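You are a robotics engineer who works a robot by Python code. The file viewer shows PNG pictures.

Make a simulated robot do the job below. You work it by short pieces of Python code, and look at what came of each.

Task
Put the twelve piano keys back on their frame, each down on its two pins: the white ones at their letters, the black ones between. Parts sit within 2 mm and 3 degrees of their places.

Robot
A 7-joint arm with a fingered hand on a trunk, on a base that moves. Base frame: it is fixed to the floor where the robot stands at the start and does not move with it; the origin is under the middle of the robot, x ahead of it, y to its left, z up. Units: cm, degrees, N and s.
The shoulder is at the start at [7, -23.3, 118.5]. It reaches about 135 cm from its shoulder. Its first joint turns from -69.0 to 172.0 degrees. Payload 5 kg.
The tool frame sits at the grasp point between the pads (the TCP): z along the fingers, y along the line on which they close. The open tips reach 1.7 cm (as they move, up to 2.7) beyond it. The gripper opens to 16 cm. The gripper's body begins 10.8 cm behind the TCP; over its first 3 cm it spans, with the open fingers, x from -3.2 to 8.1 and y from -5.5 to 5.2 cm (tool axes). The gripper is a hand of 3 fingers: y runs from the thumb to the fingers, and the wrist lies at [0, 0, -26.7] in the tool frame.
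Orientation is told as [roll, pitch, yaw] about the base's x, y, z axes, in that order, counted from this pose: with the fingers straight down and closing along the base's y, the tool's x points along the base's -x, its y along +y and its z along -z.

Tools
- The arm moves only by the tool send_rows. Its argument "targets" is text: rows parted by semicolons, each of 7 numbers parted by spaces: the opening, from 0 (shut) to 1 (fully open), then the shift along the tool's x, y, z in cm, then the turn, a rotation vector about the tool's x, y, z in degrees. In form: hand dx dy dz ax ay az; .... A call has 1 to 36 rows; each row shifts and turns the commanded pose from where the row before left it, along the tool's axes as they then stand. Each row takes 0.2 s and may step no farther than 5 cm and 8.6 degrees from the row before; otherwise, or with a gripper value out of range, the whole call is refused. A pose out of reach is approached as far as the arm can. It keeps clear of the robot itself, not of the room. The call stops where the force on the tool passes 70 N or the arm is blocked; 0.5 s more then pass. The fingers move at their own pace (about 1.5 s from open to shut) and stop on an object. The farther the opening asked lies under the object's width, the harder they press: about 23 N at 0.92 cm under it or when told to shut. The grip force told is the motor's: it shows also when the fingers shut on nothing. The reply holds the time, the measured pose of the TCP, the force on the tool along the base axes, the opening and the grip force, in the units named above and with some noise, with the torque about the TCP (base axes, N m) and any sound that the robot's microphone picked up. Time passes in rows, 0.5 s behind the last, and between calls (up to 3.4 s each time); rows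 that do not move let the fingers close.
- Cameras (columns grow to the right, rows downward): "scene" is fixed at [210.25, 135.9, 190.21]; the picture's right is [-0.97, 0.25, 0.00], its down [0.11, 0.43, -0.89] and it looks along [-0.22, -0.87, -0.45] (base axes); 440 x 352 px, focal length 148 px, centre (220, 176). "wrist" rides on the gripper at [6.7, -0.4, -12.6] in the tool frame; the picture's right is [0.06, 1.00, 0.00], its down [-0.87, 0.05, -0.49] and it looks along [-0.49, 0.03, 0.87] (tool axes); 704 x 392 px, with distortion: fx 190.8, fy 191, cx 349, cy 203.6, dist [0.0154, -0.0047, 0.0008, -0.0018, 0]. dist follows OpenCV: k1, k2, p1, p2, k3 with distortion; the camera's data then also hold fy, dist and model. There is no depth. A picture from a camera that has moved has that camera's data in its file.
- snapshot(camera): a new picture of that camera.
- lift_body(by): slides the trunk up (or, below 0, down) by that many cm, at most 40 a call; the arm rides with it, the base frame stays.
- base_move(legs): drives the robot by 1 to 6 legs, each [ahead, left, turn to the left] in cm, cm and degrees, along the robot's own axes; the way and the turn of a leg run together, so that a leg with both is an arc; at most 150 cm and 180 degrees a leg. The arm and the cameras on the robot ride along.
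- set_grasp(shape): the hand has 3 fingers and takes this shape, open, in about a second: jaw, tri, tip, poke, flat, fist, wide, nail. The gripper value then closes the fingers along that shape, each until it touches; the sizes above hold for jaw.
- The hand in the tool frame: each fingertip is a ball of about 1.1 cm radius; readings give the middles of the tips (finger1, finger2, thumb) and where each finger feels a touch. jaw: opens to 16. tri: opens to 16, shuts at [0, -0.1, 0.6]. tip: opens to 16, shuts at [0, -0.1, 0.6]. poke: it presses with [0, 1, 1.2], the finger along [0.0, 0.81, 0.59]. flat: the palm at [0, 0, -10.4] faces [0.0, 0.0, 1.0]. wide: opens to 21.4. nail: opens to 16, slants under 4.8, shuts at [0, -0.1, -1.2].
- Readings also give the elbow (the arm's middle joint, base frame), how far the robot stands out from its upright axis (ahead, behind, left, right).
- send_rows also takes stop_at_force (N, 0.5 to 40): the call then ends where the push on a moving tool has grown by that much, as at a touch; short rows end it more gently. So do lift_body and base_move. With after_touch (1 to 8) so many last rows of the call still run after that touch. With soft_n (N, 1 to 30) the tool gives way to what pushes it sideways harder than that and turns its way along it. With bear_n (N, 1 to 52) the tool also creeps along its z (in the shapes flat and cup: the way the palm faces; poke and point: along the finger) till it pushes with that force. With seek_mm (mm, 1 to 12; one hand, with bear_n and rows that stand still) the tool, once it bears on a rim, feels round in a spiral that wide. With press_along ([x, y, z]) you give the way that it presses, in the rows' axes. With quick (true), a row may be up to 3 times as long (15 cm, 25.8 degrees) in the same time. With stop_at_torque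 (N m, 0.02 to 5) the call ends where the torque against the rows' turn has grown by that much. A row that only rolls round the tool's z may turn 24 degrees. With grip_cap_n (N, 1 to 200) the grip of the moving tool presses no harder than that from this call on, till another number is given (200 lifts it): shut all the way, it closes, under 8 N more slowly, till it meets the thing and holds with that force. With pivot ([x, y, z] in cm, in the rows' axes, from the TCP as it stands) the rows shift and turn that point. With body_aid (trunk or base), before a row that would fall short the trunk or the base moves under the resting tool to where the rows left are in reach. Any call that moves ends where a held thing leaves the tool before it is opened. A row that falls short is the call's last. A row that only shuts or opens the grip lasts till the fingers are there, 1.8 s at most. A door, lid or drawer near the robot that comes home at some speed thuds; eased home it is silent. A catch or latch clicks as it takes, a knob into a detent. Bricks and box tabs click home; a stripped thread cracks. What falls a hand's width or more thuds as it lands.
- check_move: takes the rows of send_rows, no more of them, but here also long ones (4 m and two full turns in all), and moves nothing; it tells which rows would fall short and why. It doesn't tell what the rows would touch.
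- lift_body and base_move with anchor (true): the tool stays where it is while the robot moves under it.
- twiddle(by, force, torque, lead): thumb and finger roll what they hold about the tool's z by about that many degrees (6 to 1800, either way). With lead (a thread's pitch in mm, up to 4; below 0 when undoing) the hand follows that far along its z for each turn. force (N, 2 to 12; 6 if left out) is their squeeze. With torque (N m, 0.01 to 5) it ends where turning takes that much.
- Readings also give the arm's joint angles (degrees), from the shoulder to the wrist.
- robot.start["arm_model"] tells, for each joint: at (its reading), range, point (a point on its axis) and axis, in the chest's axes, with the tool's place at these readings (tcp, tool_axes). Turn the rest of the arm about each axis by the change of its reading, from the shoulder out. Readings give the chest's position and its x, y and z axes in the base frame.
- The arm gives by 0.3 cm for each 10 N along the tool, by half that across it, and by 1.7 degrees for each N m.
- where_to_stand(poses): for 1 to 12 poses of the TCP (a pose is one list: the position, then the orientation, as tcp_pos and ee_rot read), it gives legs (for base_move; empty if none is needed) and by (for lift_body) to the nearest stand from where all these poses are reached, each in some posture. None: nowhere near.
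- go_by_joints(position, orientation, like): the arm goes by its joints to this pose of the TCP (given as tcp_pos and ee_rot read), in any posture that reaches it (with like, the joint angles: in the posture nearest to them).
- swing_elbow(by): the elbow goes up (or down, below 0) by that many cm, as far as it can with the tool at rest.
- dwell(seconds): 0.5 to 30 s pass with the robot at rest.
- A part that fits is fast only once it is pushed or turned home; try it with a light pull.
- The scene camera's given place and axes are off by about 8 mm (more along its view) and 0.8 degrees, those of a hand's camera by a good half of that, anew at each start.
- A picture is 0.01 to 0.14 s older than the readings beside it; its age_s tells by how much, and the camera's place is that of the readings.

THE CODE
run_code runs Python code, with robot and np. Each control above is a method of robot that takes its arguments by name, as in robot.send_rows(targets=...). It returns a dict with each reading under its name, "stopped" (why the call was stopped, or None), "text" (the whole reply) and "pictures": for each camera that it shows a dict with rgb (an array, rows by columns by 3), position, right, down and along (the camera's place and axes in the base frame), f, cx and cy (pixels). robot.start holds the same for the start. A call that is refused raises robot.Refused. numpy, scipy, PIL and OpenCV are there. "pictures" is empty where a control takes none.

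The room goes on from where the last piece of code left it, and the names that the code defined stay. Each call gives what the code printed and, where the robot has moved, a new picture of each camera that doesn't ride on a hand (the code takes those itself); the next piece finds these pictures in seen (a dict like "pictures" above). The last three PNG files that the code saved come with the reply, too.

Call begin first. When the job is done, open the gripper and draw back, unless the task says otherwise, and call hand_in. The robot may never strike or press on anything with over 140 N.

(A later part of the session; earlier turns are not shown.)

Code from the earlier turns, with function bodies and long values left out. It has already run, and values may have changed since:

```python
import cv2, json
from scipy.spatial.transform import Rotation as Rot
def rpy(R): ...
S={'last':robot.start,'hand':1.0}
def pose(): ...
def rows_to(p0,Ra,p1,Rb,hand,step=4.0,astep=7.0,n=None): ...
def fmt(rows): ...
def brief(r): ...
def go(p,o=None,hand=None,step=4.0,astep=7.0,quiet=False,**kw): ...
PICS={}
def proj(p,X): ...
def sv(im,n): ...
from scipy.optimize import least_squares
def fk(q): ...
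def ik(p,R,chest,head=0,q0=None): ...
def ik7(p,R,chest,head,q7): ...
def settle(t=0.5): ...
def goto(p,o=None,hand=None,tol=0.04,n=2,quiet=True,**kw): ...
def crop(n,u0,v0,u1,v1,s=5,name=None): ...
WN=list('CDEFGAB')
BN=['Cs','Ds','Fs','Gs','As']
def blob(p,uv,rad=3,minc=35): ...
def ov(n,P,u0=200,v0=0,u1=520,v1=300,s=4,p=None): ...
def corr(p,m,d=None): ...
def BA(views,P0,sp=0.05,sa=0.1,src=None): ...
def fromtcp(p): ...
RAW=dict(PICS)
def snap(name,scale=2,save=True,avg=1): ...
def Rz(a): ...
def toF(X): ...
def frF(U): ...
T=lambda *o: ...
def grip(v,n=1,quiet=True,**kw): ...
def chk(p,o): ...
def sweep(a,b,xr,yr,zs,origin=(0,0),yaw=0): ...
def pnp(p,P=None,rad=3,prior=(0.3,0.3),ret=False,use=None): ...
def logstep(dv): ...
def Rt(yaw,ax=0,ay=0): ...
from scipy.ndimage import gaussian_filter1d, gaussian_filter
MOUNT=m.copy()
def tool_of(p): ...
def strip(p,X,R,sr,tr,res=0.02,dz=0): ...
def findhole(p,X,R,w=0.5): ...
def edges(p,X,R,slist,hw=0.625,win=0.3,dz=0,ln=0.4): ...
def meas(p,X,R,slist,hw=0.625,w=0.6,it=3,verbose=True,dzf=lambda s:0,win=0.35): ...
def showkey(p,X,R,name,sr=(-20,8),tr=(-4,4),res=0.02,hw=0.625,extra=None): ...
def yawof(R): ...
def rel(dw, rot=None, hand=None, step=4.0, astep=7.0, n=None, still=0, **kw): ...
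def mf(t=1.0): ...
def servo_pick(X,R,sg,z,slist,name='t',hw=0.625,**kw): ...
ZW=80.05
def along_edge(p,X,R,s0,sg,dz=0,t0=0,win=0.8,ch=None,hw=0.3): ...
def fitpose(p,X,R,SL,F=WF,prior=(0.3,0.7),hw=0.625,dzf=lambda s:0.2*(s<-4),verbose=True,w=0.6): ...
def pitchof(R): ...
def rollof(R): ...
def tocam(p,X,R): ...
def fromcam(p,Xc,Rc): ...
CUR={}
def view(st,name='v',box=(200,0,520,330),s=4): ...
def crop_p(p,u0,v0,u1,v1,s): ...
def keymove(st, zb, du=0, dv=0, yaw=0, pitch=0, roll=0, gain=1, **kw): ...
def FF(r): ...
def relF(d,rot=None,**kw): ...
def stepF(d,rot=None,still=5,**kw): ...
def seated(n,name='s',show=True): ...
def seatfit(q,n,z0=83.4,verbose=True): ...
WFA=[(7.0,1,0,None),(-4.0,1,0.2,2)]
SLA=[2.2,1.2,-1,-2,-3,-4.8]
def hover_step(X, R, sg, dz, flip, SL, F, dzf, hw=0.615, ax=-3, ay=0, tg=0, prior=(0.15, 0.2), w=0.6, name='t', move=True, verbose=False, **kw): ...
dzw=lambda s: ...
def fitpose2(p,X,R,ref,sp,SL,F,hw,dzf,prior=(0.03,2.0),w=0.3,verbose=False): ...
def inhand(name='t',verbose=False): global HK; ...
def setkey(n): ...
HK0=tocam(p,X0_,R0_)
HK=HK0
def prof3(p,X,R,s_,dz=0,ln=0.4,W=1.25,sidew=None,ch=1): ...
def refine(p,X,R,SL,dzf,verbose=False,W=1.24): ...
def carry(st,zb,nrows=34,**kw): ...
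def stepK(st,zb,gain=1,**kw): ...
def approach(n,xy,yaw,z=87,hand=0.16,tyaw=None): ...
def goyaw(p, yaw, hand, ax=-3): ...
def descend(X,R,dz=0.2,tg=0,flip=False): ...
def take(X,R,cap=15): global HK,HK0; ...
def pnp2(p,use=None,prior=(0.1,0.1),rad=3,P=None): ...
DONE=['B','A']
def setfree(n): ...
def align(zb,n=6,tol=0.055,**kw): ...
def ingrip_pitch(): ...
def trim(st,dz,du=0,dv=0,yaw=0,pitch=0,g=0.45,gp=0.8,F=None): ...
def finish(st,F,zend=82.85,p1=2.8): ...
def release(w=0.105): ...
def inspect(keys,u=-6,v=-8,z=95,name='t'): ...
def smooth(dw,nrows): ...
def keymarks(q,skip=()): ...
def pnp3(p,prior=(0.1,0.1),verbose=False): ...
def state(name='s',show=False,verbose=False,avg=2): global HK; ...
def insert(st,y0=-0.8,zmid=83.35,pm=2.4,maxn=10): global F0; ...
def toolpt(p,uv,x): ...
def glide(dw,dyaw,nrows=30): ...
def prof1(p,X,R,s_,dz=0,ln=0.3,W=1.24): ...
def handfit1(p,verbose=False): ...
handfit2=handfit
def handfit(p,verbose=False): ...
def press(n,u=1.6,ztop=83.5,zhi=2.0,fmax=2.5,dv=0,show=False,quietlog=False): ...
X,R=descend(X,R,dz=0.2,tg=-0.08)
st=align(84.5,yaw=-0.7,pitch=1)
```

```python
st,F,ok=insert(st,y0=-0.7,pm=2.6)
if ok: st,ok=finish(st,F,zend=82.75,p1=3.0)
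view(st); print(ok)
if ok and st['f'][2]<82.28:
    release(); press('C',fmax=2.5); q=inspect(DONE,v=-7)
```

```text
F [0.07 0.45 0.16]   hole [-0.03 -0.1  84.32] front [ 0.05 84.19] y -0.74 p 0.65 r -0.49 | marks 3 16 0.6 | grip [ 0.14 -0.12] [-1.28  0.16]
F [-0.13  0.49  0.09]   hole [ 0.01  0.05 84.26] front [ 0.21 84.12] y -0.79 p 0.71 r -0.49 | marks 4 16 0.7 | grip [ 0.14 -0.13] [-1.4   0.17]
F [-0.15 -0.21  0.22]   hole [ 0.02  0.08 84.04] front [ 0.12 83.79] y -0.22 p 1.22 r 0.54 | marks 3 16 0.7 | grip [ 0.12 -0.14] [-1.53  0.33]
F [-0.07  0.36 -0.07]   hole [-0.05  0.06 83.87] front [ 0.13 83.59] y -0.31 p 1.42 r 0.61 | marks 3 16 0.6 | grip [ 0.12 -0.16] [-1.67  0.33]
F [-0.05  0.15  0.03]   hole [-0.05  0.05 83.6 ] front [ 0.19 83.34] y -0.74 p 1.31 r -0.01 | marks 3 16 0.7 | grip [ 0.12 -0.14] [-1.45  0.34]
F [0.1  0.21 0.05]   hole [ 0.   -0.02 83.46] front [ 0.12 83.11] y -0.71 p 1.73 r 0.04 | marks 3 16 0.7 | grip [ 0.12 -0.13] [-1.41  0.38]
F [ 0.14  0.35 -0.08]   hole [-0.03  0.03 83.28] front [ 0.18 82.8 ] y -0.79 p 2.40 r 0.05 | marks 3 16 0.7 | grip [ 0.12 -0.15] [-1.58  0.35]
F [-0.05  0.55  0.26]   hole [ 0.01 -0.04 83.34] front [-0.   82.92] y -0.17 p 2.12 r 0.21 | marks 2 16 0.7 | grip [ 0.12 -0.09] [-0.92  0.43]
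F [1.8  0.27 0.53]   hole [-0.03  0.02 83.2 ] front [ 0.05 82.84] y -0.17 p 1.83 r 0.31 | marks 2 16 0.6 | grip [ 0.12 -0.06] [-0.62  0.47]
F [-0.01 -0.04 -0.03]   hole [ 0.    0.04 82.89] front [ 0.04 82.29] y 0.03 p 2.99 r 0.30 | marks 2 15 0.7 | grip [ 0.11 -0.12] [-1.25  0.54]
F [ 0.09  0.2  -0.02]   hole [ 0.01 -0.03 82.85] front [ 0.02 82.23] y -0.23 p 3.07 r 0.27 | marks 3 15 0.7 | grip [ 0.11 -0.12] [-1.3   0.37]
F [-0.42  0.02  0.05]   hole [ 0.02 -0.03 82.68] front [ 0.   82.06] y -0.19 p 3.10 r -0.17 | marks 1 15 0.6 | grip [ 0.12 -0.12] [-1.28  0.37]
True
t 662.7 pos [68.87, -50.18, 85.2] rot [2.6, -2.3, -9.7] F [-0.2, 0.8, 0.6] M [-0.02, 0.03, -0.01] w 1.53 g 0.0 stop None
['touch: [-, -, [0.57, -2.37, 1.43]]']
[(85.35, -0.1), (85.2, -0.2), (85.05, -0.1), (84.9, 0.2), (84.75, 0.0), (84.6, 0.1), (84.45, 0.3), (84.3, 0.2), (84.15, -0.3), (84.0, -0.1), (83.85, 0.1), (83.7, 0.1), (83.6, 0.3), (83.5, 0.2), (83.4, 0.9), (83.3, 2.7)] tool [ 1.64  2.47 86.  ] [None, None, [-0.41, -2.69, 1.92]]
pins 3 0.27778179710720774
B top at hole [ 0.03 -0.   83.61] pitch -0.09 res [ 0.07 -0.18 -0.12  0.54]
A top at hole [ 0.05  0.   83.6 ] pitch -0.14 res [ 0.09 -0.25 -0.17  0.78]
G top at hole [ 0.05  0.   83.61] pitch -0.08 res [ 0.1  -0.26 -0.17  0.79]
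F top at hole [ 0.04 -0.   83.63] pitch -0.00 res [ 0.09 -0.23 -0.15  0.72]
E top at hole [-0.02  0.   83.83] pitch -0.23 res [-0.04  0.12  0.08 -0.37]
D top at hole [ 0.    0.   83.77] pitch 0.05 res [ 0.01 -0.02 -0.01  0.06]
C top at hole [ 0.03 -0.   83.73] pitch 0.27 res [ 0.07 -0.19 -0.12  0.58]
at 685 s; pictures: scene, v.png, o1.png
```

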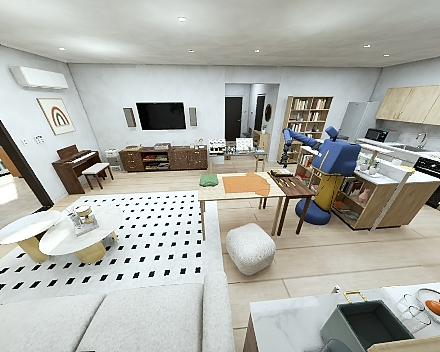

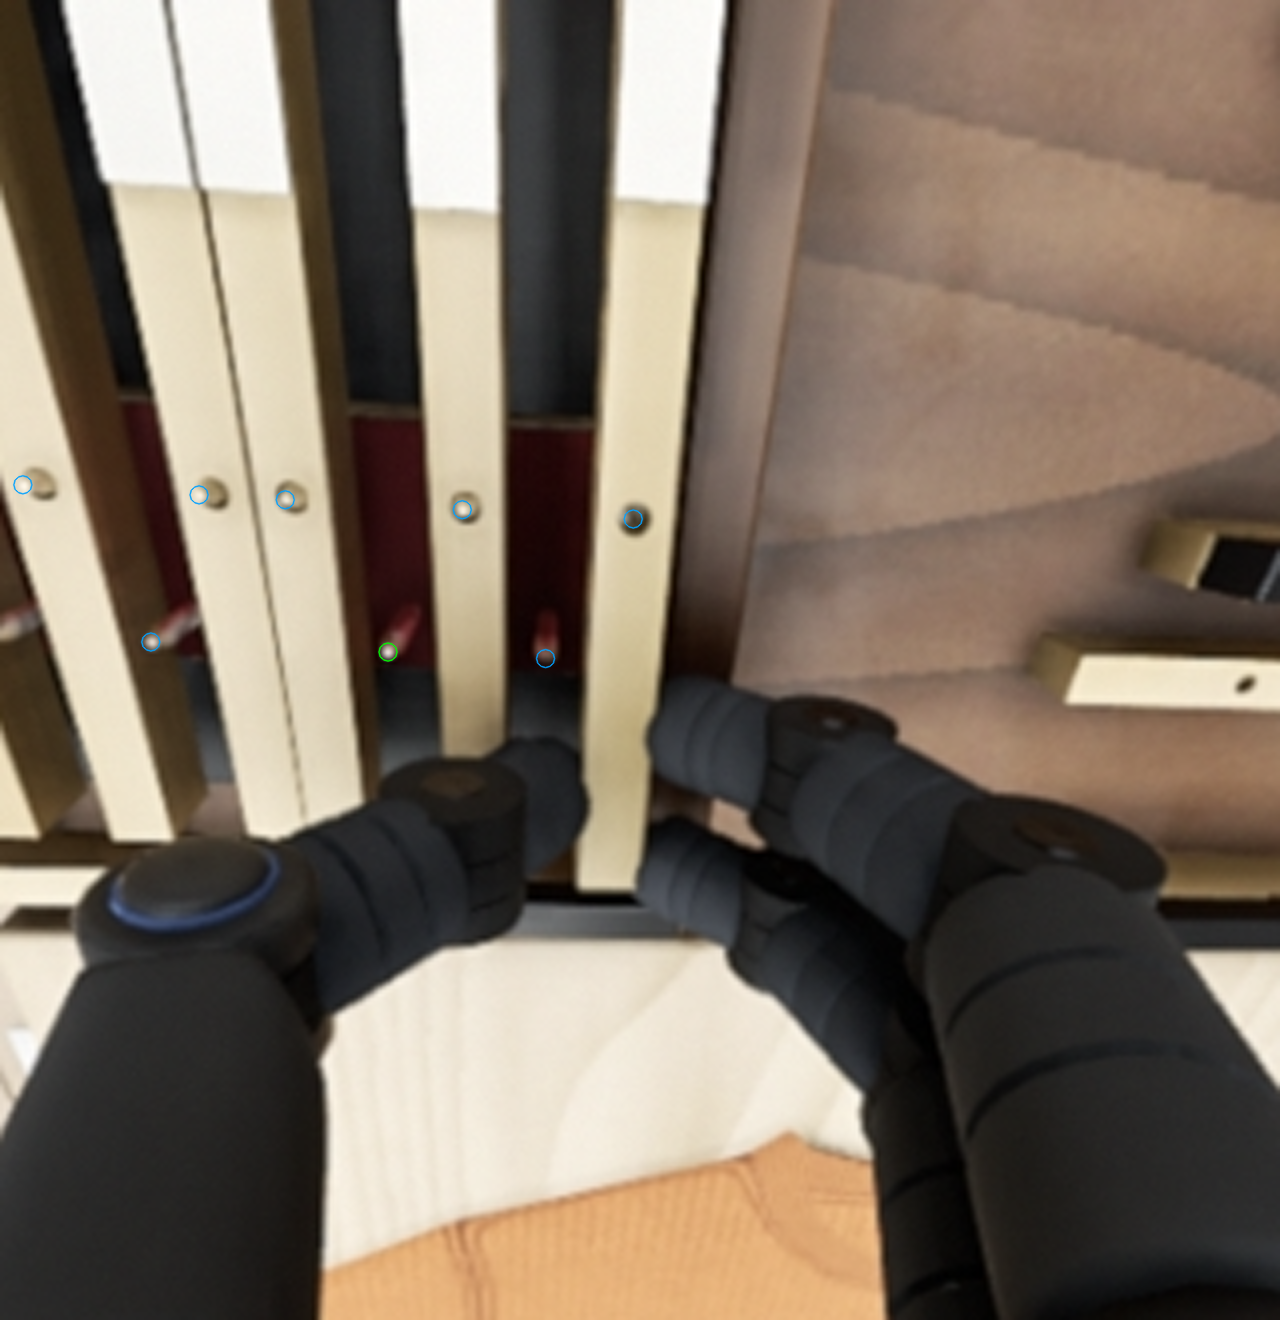

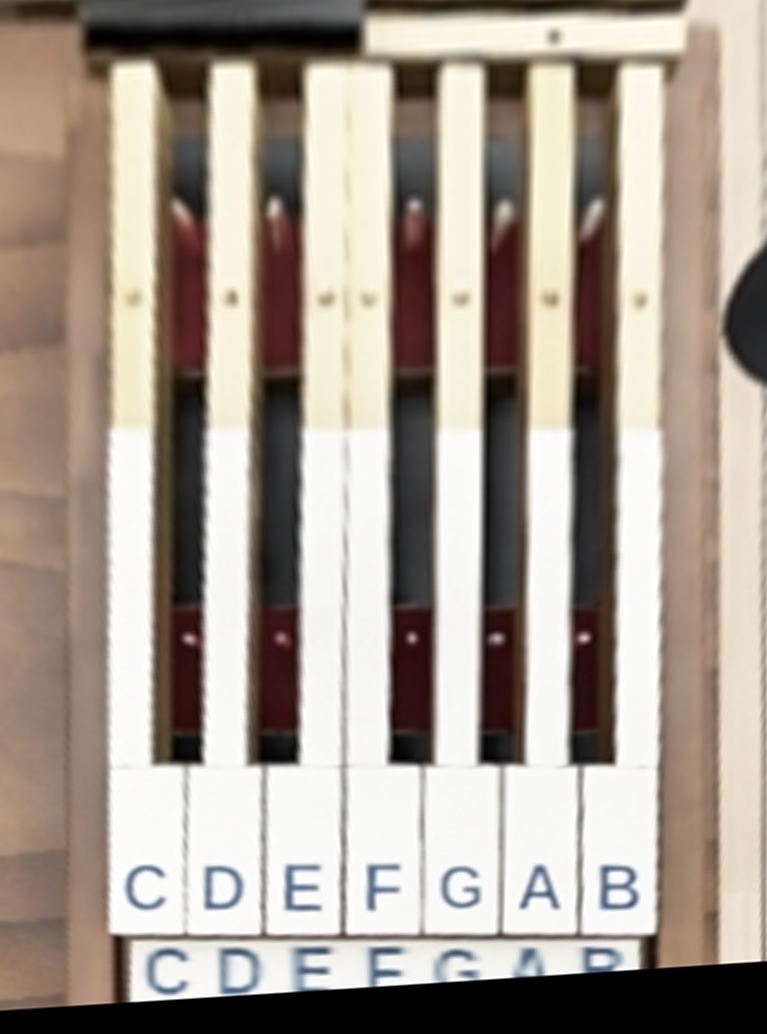

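```python
S['R']=None
goyaw([59,-24,88],81,0.8,ax=0); settle(0.5); snap('h0',avg=2)
go([49,-22,84],Rt(81,0),quiet=True); settle(0.5); snap('h1',avg=2,save=False)
go([49,-22,90],Rt(81,0),quiet=True)
SLB=[3.5,2.5,1.5,-1.2,-2.5,-4,-5.5]
X4,R4=meas(PICS['h0'],np.r_[60.3,-19.4,ZW],Rz(80.5),SLB,0.62,w=0.9); print(X4,yawof(R4))
a=showkey(PICS['h0'],X4,R4,None,sr=(-18,6),tr=(-2.5,2.5))
Xs,Rs_=meas(PICS['h1'],X4,R4,SLB,0.62,w=0.4); print(Xs,yawof(Rs_))
def sideview(p,X,R,t,sr=(-18,6),zr=(-2.5,2.0),res=0.02):
    im,ss,ts=strip(p,X+t*R[:,1],np.c_[R[:,0],R[:,2],R[:,1]],sr,zr,res); im=im.copy()
    for z in np.arange(-2,2,0.5): im[::6,int(round((zr[1]-z)/res))]=(0,255,255) if z else (0,255,0)
    for s_ in range(int(np.ceil(sr[0])),int(sr[1])+1):
        r_=int(round((sr[1]-s_)/res)); cv2.line(im,(0,r_),(12,r_),(0,255,255),1); cv2.putText(im,str(s_),(14,r_+4),0,0.4,(0,255,255),1)
    return np.ascontiguousarray(np.rot90(im,-1))
b=sideview(PICS['h1'],Xs,Rs_,0.62); b=(255*(b/255.)**0.6).astype(np.uint8)
sv(np.vstack([(255*(a/255.)**0.6).astype(np.uint8),b]),'k')
```

```text
hole dia 0.38 contrast 166, line off -0.001, widths [1.32 1.27 1.31 1.29 1.28 1.25 1.24] res [-0.  0. -0.  0.  0.  0. -0.]
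[ 60.23 -19.57  80.05] 80.37614563848454
hole dia 0.44 contrast 7, line off 0.036, widths [1.27 1.01 1.43 1.29 1.89 1.25 1.24] res [ 0.01  0.15 -0.06 -0.25 -0.06  0.    0.01]
[ 60.32 -19.    80.05] 80.47819159986487
at 691 s; pictures: scene, h0.png, k.png
```

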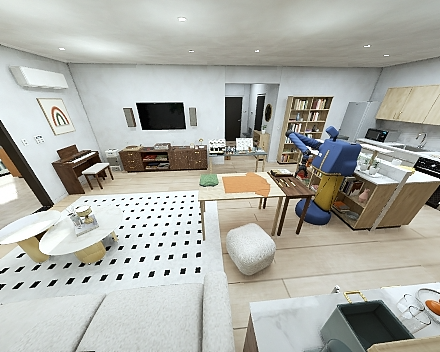

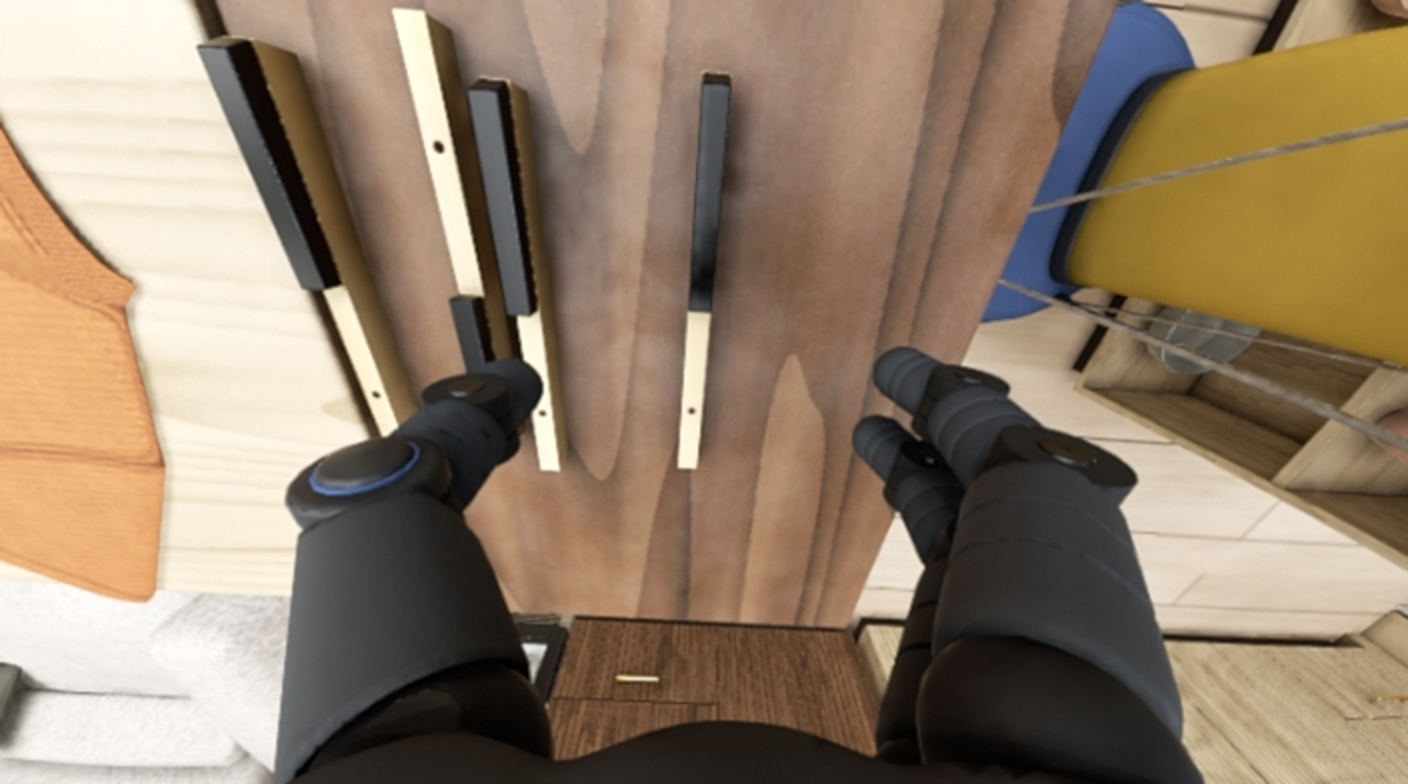

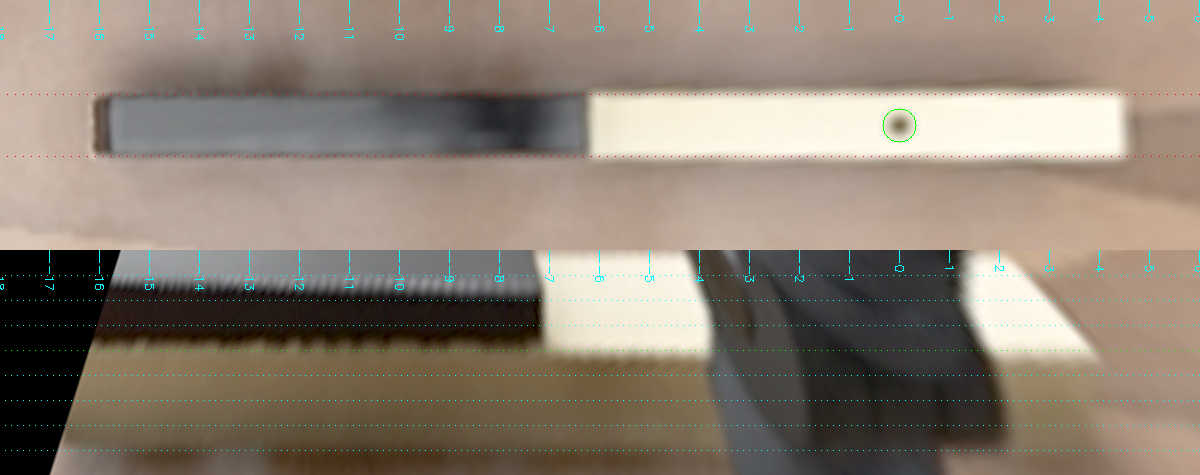

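```python
def chkyaw(p,yaw,z2=81.5):
    p0,Ra=pose(); y0=rpy(Ra)[2]; rows=[]; k_=int(np.ceil(abs(yaw-y0)/90)) or 1; R_=Ra; pp=p0
    for i in range(1,k_+1):
        Rn=Rt(y0+(yaw-y0)*i/k_,-3); pn=p0+(np.array([p[0],p[1],90])-p0)*i/k_; rows+=rows_to(pp,R_,pn,Rn,0.16,15,20); R_=Rn; pp=pn
    rows+=rows_to(pp,R_,np.array([p[0],p[1],z2]),R_,0.16,5,20)
    return robot.check_move(targets=fmt(rows))['text'].split('fingertips')[0]
print(S['last']['joint angles'])
for nm,pp in {'k4':(58.8,-28),'k3':(67.7,-30.5),'k1':(77.8,-31)}.items():
    for yw in (260.5,-99.5): print(nm,yw,chkyaw(pp,yw))
```

```text
[112.9, 5.5, -110.4, 122.4, -63.0, 9.7, 25.2]
k4 260.5 every row is in reach

k4 -99.5 would fall short: row 11, 12, 13, 14 (row 11: joint 5, 7 at its end (1 is at the shoulder); short by 0.1 cm and 3.0 degrees; another posture of the arm reaches the last pose; with body_aid the robot looks for a place from which the rows are in reach)

k3 260.5 every row is in reach

k3 -99.5 would fall short: row 12, 13, 14 (row 12: joint 5, 7 at its end (1 is at the shoulder); short by 0.4 cm and 5.0 degrees; another posture of the arm reaches the last pose; with body_aid the robot looks for a place from which the rows are in reach)

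k1 260.5 every row is in reach

k1 -99.5 every row is in reach
at 691 s; pictures: scene
```

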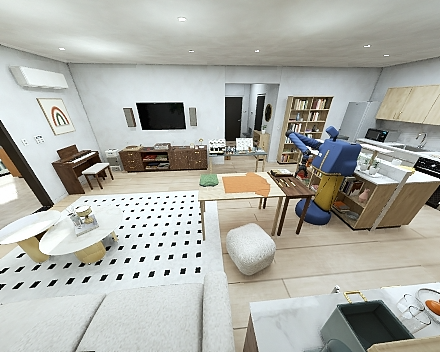

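```python
CAP=1.3
SLK=[2.2,1.2,-1,-2,-3,-4,-5]
BF=[(4.5,1,0,None),(-6.5,-1,0,None)]
dz0=lambda s:0
def setkey(n):
    if n in WN: CUR.update(n=n,u=0,L=11.5,SL=SLA,F=WFA,FH=WFA[1:],dzf=dzw,hw=0.62,sg=5.25)
    else: CUR.update(n=n,u=2.5,L=12.5,SL=SLK,F=BF,dzf=dz0,hw=0.62,sg=-8.7,MS=(-2.5,1.5,4.5))
X,R=approach('As',X4[:2],80.4,tyaw=260.4,z=86); r=S['last']; print(r['joint angles'],r['elbow']); setfree('As')
p=PICS['t']
X,R=fitpose(p,X,R,SLK,F=BF,prior=(0.3,0.15),hw=0.62,dzf=dz0); print(X,yawof(R),pitchof(R))
a=showkey(p,X,R,None,sr=(-18,6),tr=(-2.5,2.5)); b=showkey(p,X+CAP*R[:,2],R,None,sr=(-18,6),tr=(-2.5,2.5),hw=0.55)
sv((255*(np.vstack([a,b])/255.)**0.6).astype(np.uint8),'k'); snap('g0');
```

```text
[ 60.35 -19.42  80.05] 80.50881817337624
[122.3, 2.1, -131.4, 115.9, -42.9, 10.9, -161.7] [48.02, -57.6, 151.67]
hole dia 0.42 contrast 201, line off -0.000, widths [1.26 1.25 1.26 1.27 1.29 1.28 1.28] res [-0.   -0.    0.    0.    0.   -0.01 -0.  ]
along [0.0, np.float64(-6.5)] res [-0.02  0.05  0.26 -0.01]
[ 60.34 -19.43  80.13] 80.51108132448499 -0.0015720287427720182
at 698 s; pictures: scene, k.png, g0.png
```

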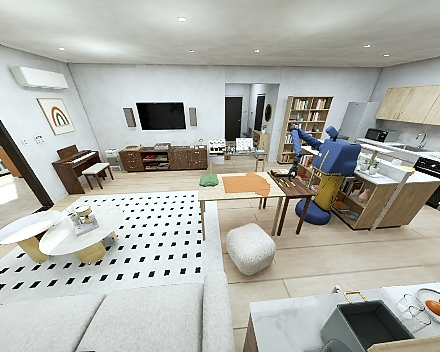

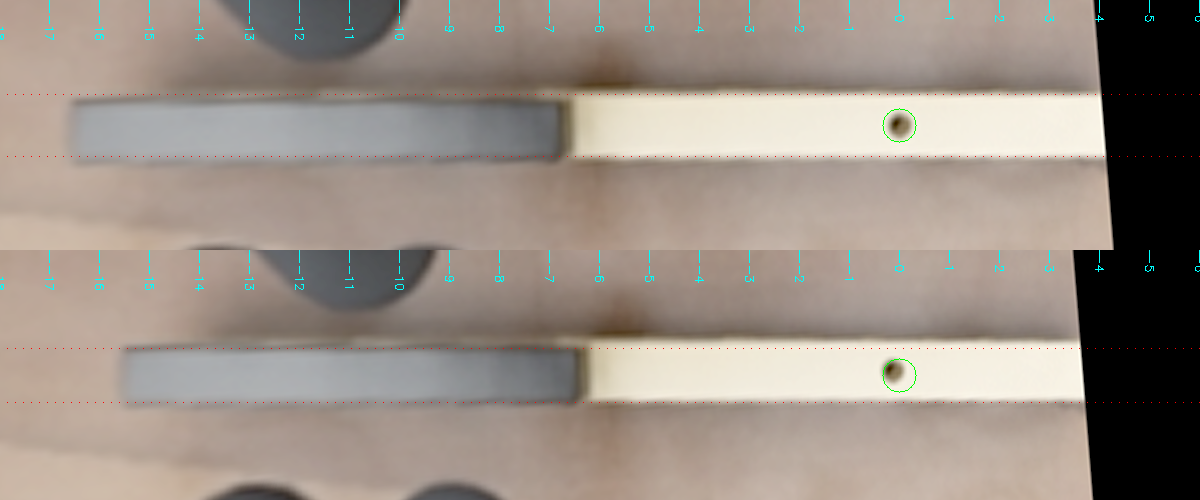

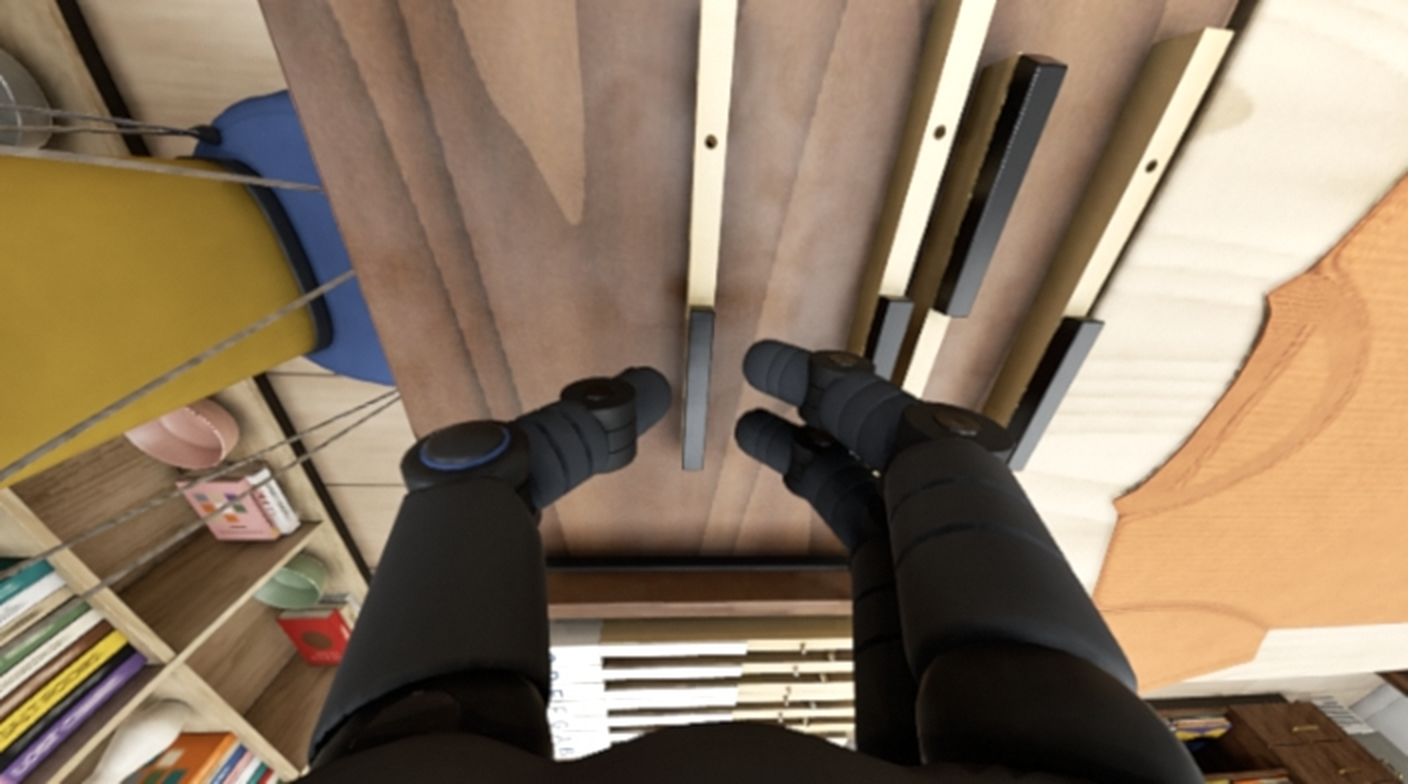

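```python
def along_edge(p,X,R,s0,sg,dz=0,t0=0,win=0.8,ch=None,hw=0.3):
    im,ss,ts=strip(p,X,R,(s0-win-0.5,s0+win+0.5),(t0-hw,t0+hw),dz=dz)
    uv=proj(p,[X+(s0+e)*R[:,0]+t0*R[:,1]+dz*R[:,2] for e in (-0.15,0.15)])
    if uv[:,1].min()<1: return None
    g=im.astype(float)
    if sg==0: gr=np.linalg.norm(gaussian_filter1d(g.mean(1),2,order=1,axis=0),axis=1)
    else: gr=sg*gaussian_filter1d((g.mean(2) if ch is None else g[...,ch]).mean(1),2,order=1)
    y=np.where(np.abs(ss-s0)<win,gr,-1e9); i=y.argmax(); wv=np.clip(gr-0.5*y[i],0,None)*(np.abs(ss-ss[i])<0.4)
    return wv@ss/wv.sum()
BF=[(4.5,1,0,None),(-15.55,0,CAP,None)]
setkey('As'); k=(True,CUR['SL'],CUR['F'],CUR['dzf'],CUR['hw'])
X,R=hover_step(X,R,-8.7,4.0,*k,tg=0.08,step=1.0,w=0.4,verbose=True)
X,R=hover_step(X,R,-8.7,3.4,*k,tg=0.08,w=0.4)
X,R=hover_step(X,R,-8.7,1.5,*k,tg=0.08,step=0.4,stop_at_force=4,w=0.4)
X,R=hover_step(X,R,-8.7,1.5,*k,tg=0.08,w=0.4)
X,R=hover_step(X,R,-8.7,1.5,*k,tg=0.08,w=0.4,move=False,verbose=True); brief(S['last'])
p=PICS['t']; a=showkey(p,X,R,None,sr=(-18,6),tr=(-2.5,2.5)); b=showkey(p,X+CAP*R[:,2],R,None,sr=(-18,6),tr=(-2.5,2.5),hw=0.55)
sv((255*(np.vstack([a,b])/255.)**0.6).astype(np.uint8),'k'); snap('g0');
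```

```text
hole dia 0.41 contrast 202, line off -0.000, widths [1.25 1.25 1.26 1.27 1.28 1.27 1.28] res [-0.   -0.    0.    0.    0.   -0.01  0.  ]
along [0.0, np.float64(-15.56)] res [-0.08  0.23  1.06 -0.3 ]
key [ 60.34 -19.43  80.21] yaw 80.51 pitch -0.06 move(key axes) [ 0.22  0.   -1.8 ] turn [-0.26  0.08 -0.04]
key [ 60.26 -19.39  80.17] yaw 80.48 pitch -0.05 move(key axes) [-0.14 -0.14 -0.7 ] turn [-0.16 -0.06 -0.04]
key [ 60.48 -19.51  80.08] yaw 80.30 pitch -0.01 move(key axes) [ 0.14 -0.01 -2.  ] turn [-0.1   0.19 -0.08]
key [ 60.51 -19.48  80.03] yaw 80.39 pitch 0.01 move(key axes) [-0.01 -0.1   0.05] turn [ 0.23 -0.12 -0.01]
hole dia 0.44 contrast 204, line off 0.004, widths [1.25 1.25 1.25 1.25 1.26 1.26 1.28] res [ 0.    0.   -0.   -0.01 -0.   -0.    0.01]
along [0.0, np.float64(-15.55)] res [ 0.   -0.   -0.02  0.01]
key [ 60.36 -19.47  80.05] yaw 80.39 pitch 0.00 move(key axes) [-0.02  0.01  0.06] turn [ 0.28 -0.06 -0.11]
t 703.1 pos [58.96, -27.85, 81.48] rot [2.9, -0.2, -99.5] F [-1.0, -0.2, -0.4] M [0.01, 0.0, -0.01] w 2.58 g 0.0 stop None
at 703 s; pictures: scene, k.png, g0.png
```

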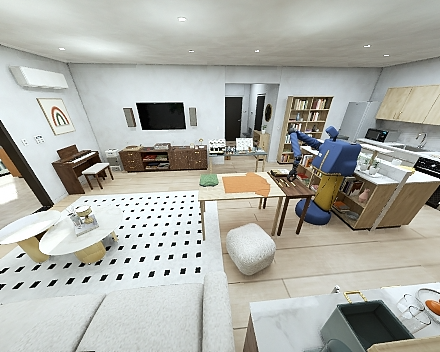

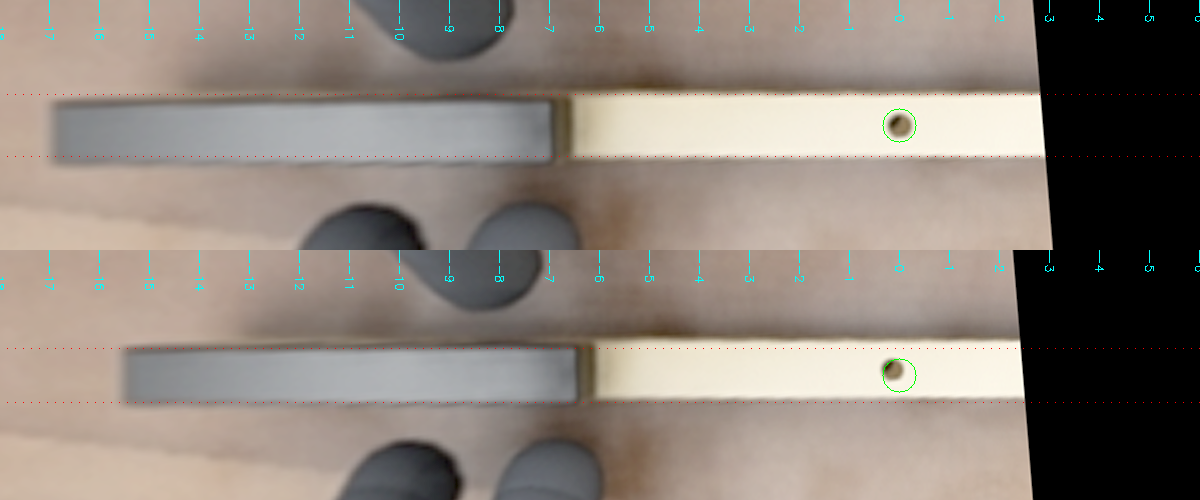

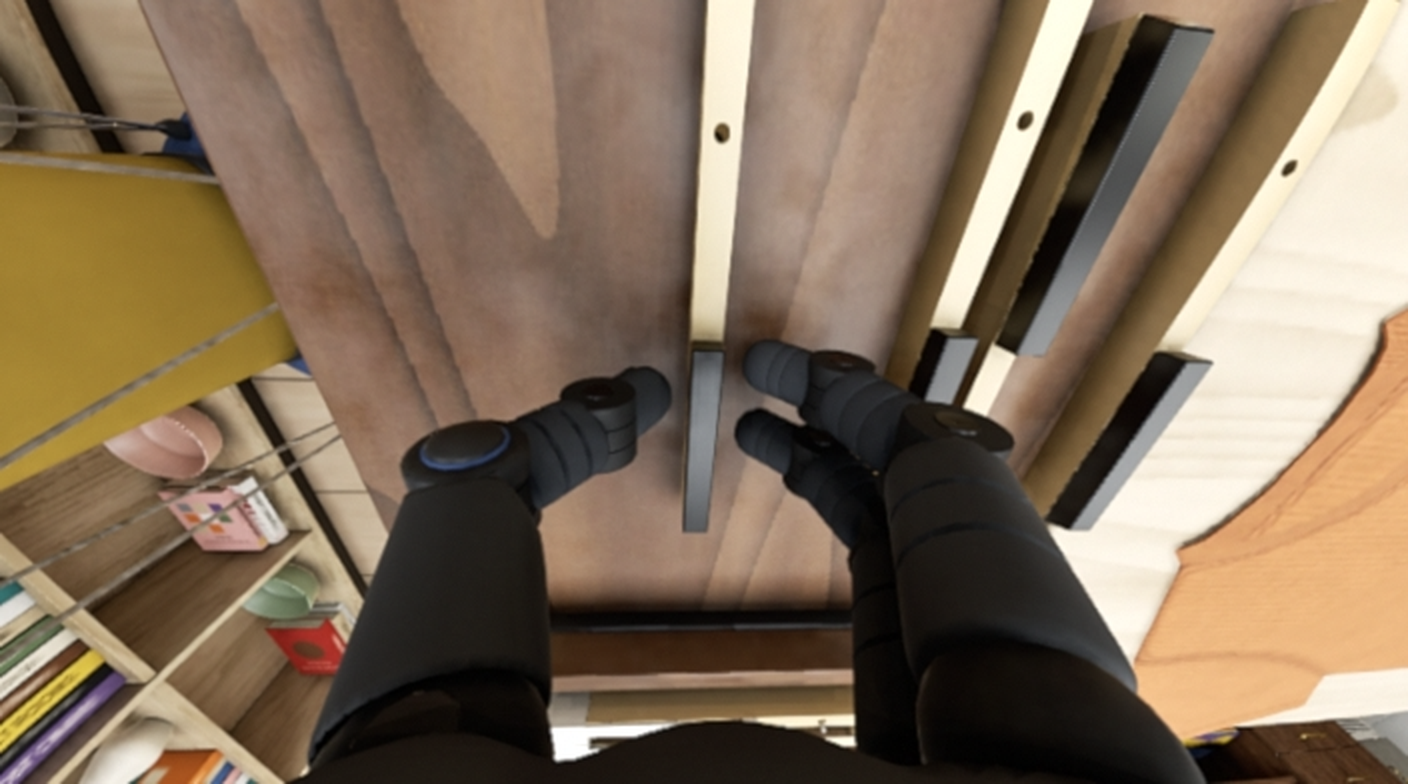

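```python
def capedge(p,X,R,s_,side):
    im,ss,ts=strip(p,X,R,(s_-0.5,s_+0.5),(side*0.55-0.6,side*0.55+0.6),dz=CAP); g=im.astype(float).mean(0)
    gr=np.linalg.norm(gaussian_filter1d(g,2,order=1,axis=0),axis=1); y=np.where(np.abs(ts-side*0.55)<0.25,gr,-1e9); i=y.argmax()
    wv=np.clip(gr-0.5*y[i],0,None)*(np.abs(ts-ts[i])<0.15); return wv@ts/wv.sum()
def featB(p,X,R):
    s0,t0,dia,cc=findhole(p,X,R,0.3); side=-np.sign((p['position']-X)@R[:,1])
    return np.array([s0,t0,along_edge(p,X,R,-15.55,0,CAP,win=0.5)+15.55,capedge(p,X,R,-13,side)-side*0.55,capedge(p,X,R,-14.6,side)-side*0.55]),side
def handfitB(p,verbose=False):
    X,R=fromcam(p,*HK); X0,R00=fromcam(p,*HK0); sp=CUR['sg']; Rref=fromcam(p,*CUR['HKroll'])[1] if CUR.get('HKroll') else R00
    y=np.cross(Rref[:,2],R[:,0]); y/=np.linalg.norm(y); R=np.c_[R[:,0],y,np.cross(R[:,0],y)]
    for it in range(3):
        ft,side=featB(p,X,R); ft=ft-CUR['ft0']; c=(p['position']-X)@R
        N=np.array([[0,0,0],[-15.55,0,CAP],[-13,side*.55,CAP],[-14.6,side*.55,CAP]])
        def f(x):
            Q=N@Rot.from_euler('yz',x[3:],degrees=True).as_matrix().T+x[:3]; Q=c+(Q-c)*((N[:,2]-c[2])/(Q[:,2]-c[2]))[:,None]; e=Q-N
            Rn=R@Rot.from_euler('yz',x[3:],degrees=True).as_matrix(); Xn=X+R@x[:3]
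            return np.r_[(np.array([e[0,0],e[0,1],e[1,0],e[2,1],e[3,1]])-ft)/[.01,.01,.04,.03,.03],(Xn+sp*Rn[:,0]-X0-sp*R00[:,0])@R00[:,2]/0.02,x[3]/2]
        s=least_squares(f,np.zeros(5)); x=s.x; X=X+R@x[:3]; R=R@Rot.from_euler('yz',x[3:],degrees=True).as_matrix()
    if verbose: print('ft',ft,s.fun)
    return X,R
def handfit(p,verbose=False):
    if CUR['n'] in BN: return handfitB(p,verbose)
    return handfit1(p,verbose) if CUR.get('HKroll') is not None else handfit2(p,verbose)
def takeB(X,R,cap=15):
    global HK,HK0
    p=PICS['t']; CUR['HKroll']=None; CUR['ft0']=featB(p,X,R)[0]; print('ft0',CUR['ft0'])
    o=np.array([prof3(p,X,R,s_,0,ln=0.3)[:6] for s_ in (1.5,-1,-2,-3,-4)]); print('table: w',np.median(o[:,1]),'side',np.median(o[:,2]-o[:,3]))
    HK0=HK=tocam(p,X,R)
    r=grip(0.0,3,grip_cap_n=cap); r=settle(0.5); st=inhand()
    r=rel([0,0,1.5],step=0.3,still=3); st=inhand(verbose=True); brief(r); return st
def fixroll(st):
    global HK
    X,R=refine(st['p'],st['X'],st['R'],[2,1.1,-1,-2,-3,-4,-5],dz0,True); CUR['HKroll']=tocam(st['p'],X,R)
    print('wood yaw vs cap yaw',yawof(R)-yawof(st['R']),'roll',rollof(R)); return inhand()
st=takeB(X,R)
r=smooth([0,0,2],6); st=inhand(); st=fixroll(st); snap('g1');
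```

```text
ft0 [ 0.   -0.    0.   -0.06 -0.08]
table: w 1.2354189579279324 side -0.005757064021810046
t 705.2 hole in tool [8.7  0.19 1.44] yaw 358.64 pitch -0.26 w 0.82 [[1.5, 0.56, 0.44], [-1.56, 0.49, 0.64], [0.05, -0.72, 0.51]]
ft [ 0.    0.   -0.   -0.01  0.01] [-0.   -0.01  0.01  0.38 -0.34  0.    0.  ]
t 706.9 hole in tool [8.71 0.2  1.47] yaw 358.57 pitch -0.45 w 0.82 [[1.48, 0.57, 0.5], [-1.49, 0.51, 0.59], [0.05, -0.71, 0.46]]
t 706.9 pos [58.86, -27.81, 83.09] rot [2.9, -0.2, -99.5] F [-0.3, 0.5, -0.4] M [0.01, 0.01, -0.01] w 0.82 g 14.2 stop None
t 708.6 hole in tool [8.72 0.21 1.46] yaw 358.54 pitch -0.39 w 0.82 [[1.45, 0.58, 0.48], [-1.49, 0.48, 0.63], [-0.01, -0.78, 0.56]]
refine [ 0.01  0.01  0.01  0.   -0.    0.    0.01] a 0.007 dyaw 0.04 droll 1.19 [0.34 0.38 0.4  0.35 0.41 0.59 0.41]
wood yaw vs cap yaw 0.03724400960946639 roll 1.1855239657806484
t 708.6 hole in tool [8.72 0.21 1.45] yaw 358.44 pitch -0.38 w 0.82 [[1.45, 0.58, 0.48], [-1.49, 0.48, 0.63], [-0.01, -0.78, 0.56]]
at 709 s; pictures: scene, g1.png
```

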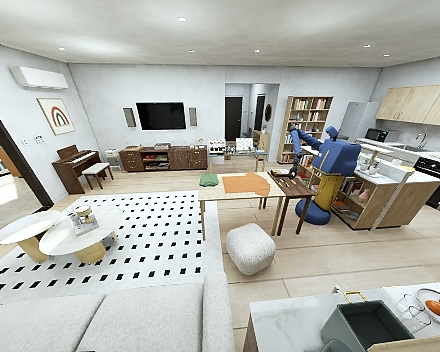

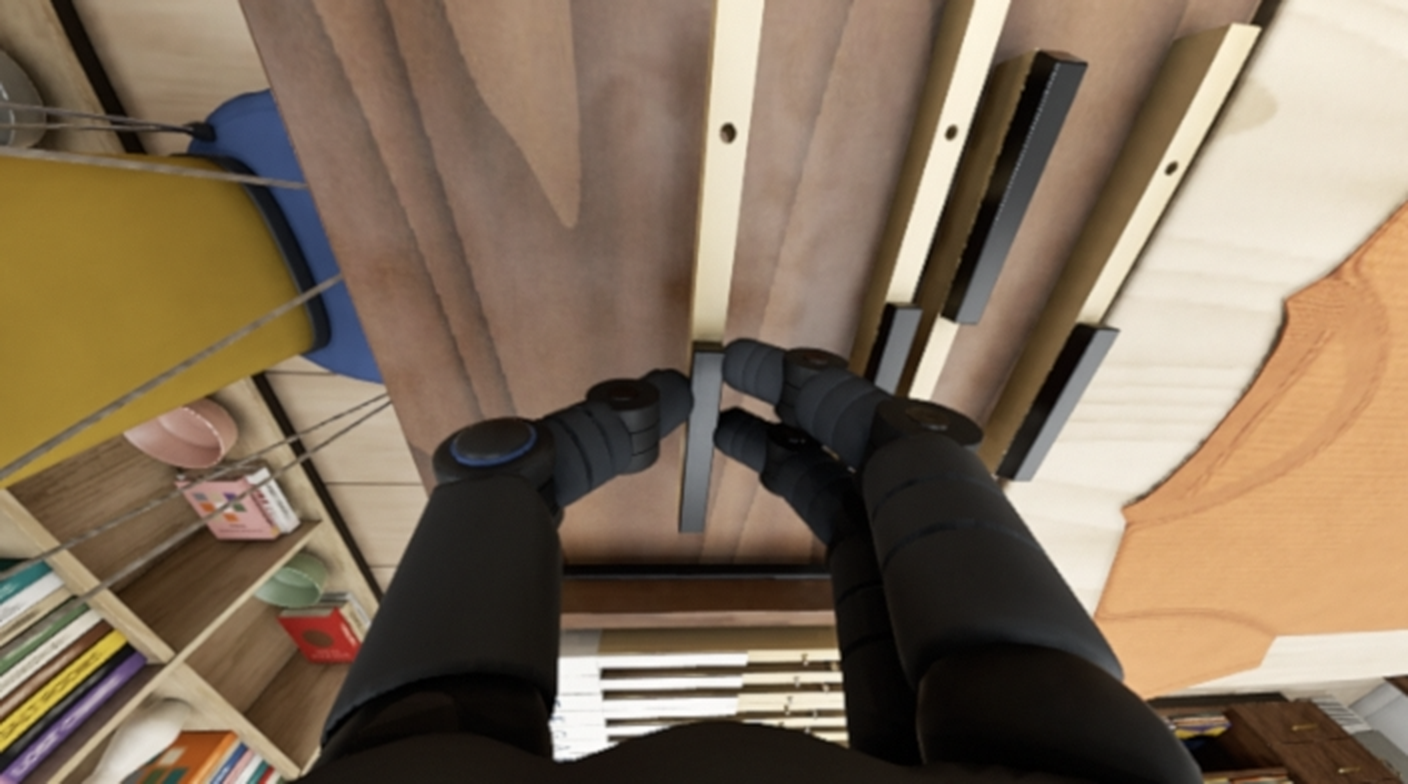

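```python
def handfitB(p,verbose=False):
    X,R=fromcam(p,*HK); X0,R00=fromcam(p,*HK0); sp=CUR['sg']; have=bool(CUR.get('HKroll')); Xr,Rref=fromcam(p,*CUR['HKroll']) if have else (X0,R00)
    y=np.cross(Rref[:,2],R[:,0]); y/=np.linalg.norm(y); R=np.c_[R[:,0],y,np.cross(R[:,0],y)]
    for it in range(3):
        ft,side=featB(p,X,R); ft=ft-CUR['ft0']; c=(p['position']-X)@R
        N=np.array([[0,0,0],[-15.55,0,CAP],[-13,side*.55,CAP],[-14.6,side*.55,CAP]])
        def f(x):
            Q=N@Rot.from_euler('yz',x[3:],degrees=True).as_matrix().T+x[:3]; Q=c+(Q-c)*((N[:,2]-c[2])/(Q[:,2]-c[2]))[:,None]; e=Q-N
            Rn=R@Rot.from_euler('yz',x[3:],degrees=True).as_matrix(); Xn=X+R@x[:3]
            return np.r_[(np.array([e[0,0],e[0,1],e[1,0],e[2,1],e[3,1]])-ft)/[.01,.01,.04,.04,.04],(Xn+sp*Rn[:,0]-X0-sp*R00[:,0])@R00[:,2]/0.02,x[3]/2,(Xn+sp*Rn[:,0]-Xr-sp*Rref[:,0])@Rref[:,1]/(0.025 if have else 5)]
        s=least_squares(f,np.zeros(5)); x=s.x; X=X+R@x[:3]; R=R@Rot.from_euler('yz',x[3:],degrees=True).as_matrix()
    if verbose: print('ft',ft,s.fun)
    return X,R
r=smooth([0,0,5.5],10); st=inhand()
carry(st,86.8); settle(0.5); st=state(verbose=True); print(S['last']['joint angles'])
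r=keymove(st,85.2,pitch=-1.5,step=0.3); st=state(verbose=True)
st=align(84.55,pitch=-1.5); view(st); pnp3(corr(RAW['s'],MOUNT),verbose=True);
```

```text
t 711.1 hole in tool [8.75 0.18 1.53] yaw 358.39 pitch -0.79 w 0.81 [[1.48, 0.53, 0.61], [-1.48, 0.5, 0.66], [-0.03, -0.71, 0.51]]
t 718.4 pos [55.54, -61.87, 90.12] rot [3.7, 0.5, 172.2] F [-0.7, 0.1, 0.2] M [0.01, 0.03, -0.01] w 0.81 g 14.4 stop None
ft [-0.   -0.    0.01 -0.07 -0.02] [ 0.04  0.29 -0.12  1.73  0.43  0.19 -0.   -2.06]
hole [ 0.07  0.22 86.69] front [ 0.04 86.54] y 0.85 p 0.67 r 0.37 | marks 4 14 0.6 | grip [-0.14 -0.02] [ 0.18 -0.59]
[119.7, 41.2, -127.4, 123.1, -68.0, 7.9, -104.5]
ft [-0.   -0.    0.   -0.08 -0.01] [ 0.06  0.3  -0.19  2.    0.32  0.17  0.06 -2.21]
hole [-0.32 -0.2  84.35] front [-0.05 86.  ] y -0.69 p -7.56 r -0.08 | marks 4 16 0.7 | grip [-0.25 -0.91] [ 6.22 -1.24]
hole [-0.32 -0.2  84.35] front [-0.05 86.  ] y -0.70 p -7.58 r -0.07 | marks 4 16 0.7 | grip [-0.25 -0.92] [ 6.24 -1.25]
hole [ 0.09  0.08 85.25] front [ 0.12 84.92] y -0.18 p 1.51 r -0.25 | marks 4 15 0.7 | grip [-0.16 -0.09] [ 0.58 -1.27]
hole [-0.06 -0.01 84.6 ] front [ 0.03 84.9 ] y -0.18 p -1.36 r 0.15 | marks 3 16 0.7 | grip [-0.16 -0.11] [ 0.74 -1.32]
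hole [-0.03  0.02 84.51] front [ 0.06 84.81] y -0.22 p -1.37 r 0.11 | marks 4 16 0.7 | grip [-0.16 -0.12] [ 0.77 -1.32]
hole [-0.09 -0.12 84.48] front [-0.03 84.87] y -0.43 p -1.82 r 0.22 | marks 3 16 0.7 | grip [-0.21 -0.18] [ 1.19 -1.59]
hole [-0.04  0.11 84.78] front [-0.   84.97] y 0.54 p -0.88 r 0.14 | marks 4 15 0.6 | grip [-0.11 -0.04] [ 0.22 -1.07]
hole [ 0.05  0.1  84.63] front [-0.2  84.94] y 1.36 p -1.45 r -0.22 | marks 4 15 0.5 | grip [-0.09 -0.08] [ 0.55 -0.28]
d [ 0.04  0.05 -0.08  0.01 -0.03 -0.02] pins ['bCs', 'bDs', 'bFs', 'bGs'] [-0.03 -0.29 -0.13 -0.18  0.36  0.46  0.02  0.22] [('A', 1, 0.0), ('A', 1, -0.02), ('A', 0, 0.01), ('G', 1, 0.01), ('G', 1, -0.04), ('G', 1, -0.07), ('G', 0, -0.02), ('F', 1, 0.03), ('F', 1, 0.02), ('F', 1, 0.02), ('F', 0, -0.0), ('E', 1, 0.04), ('E', 1, -0.01), ('E', 1, -0.03), ('E', 0, -0.02)]
at 726 s; pictures: scene, v.png
```

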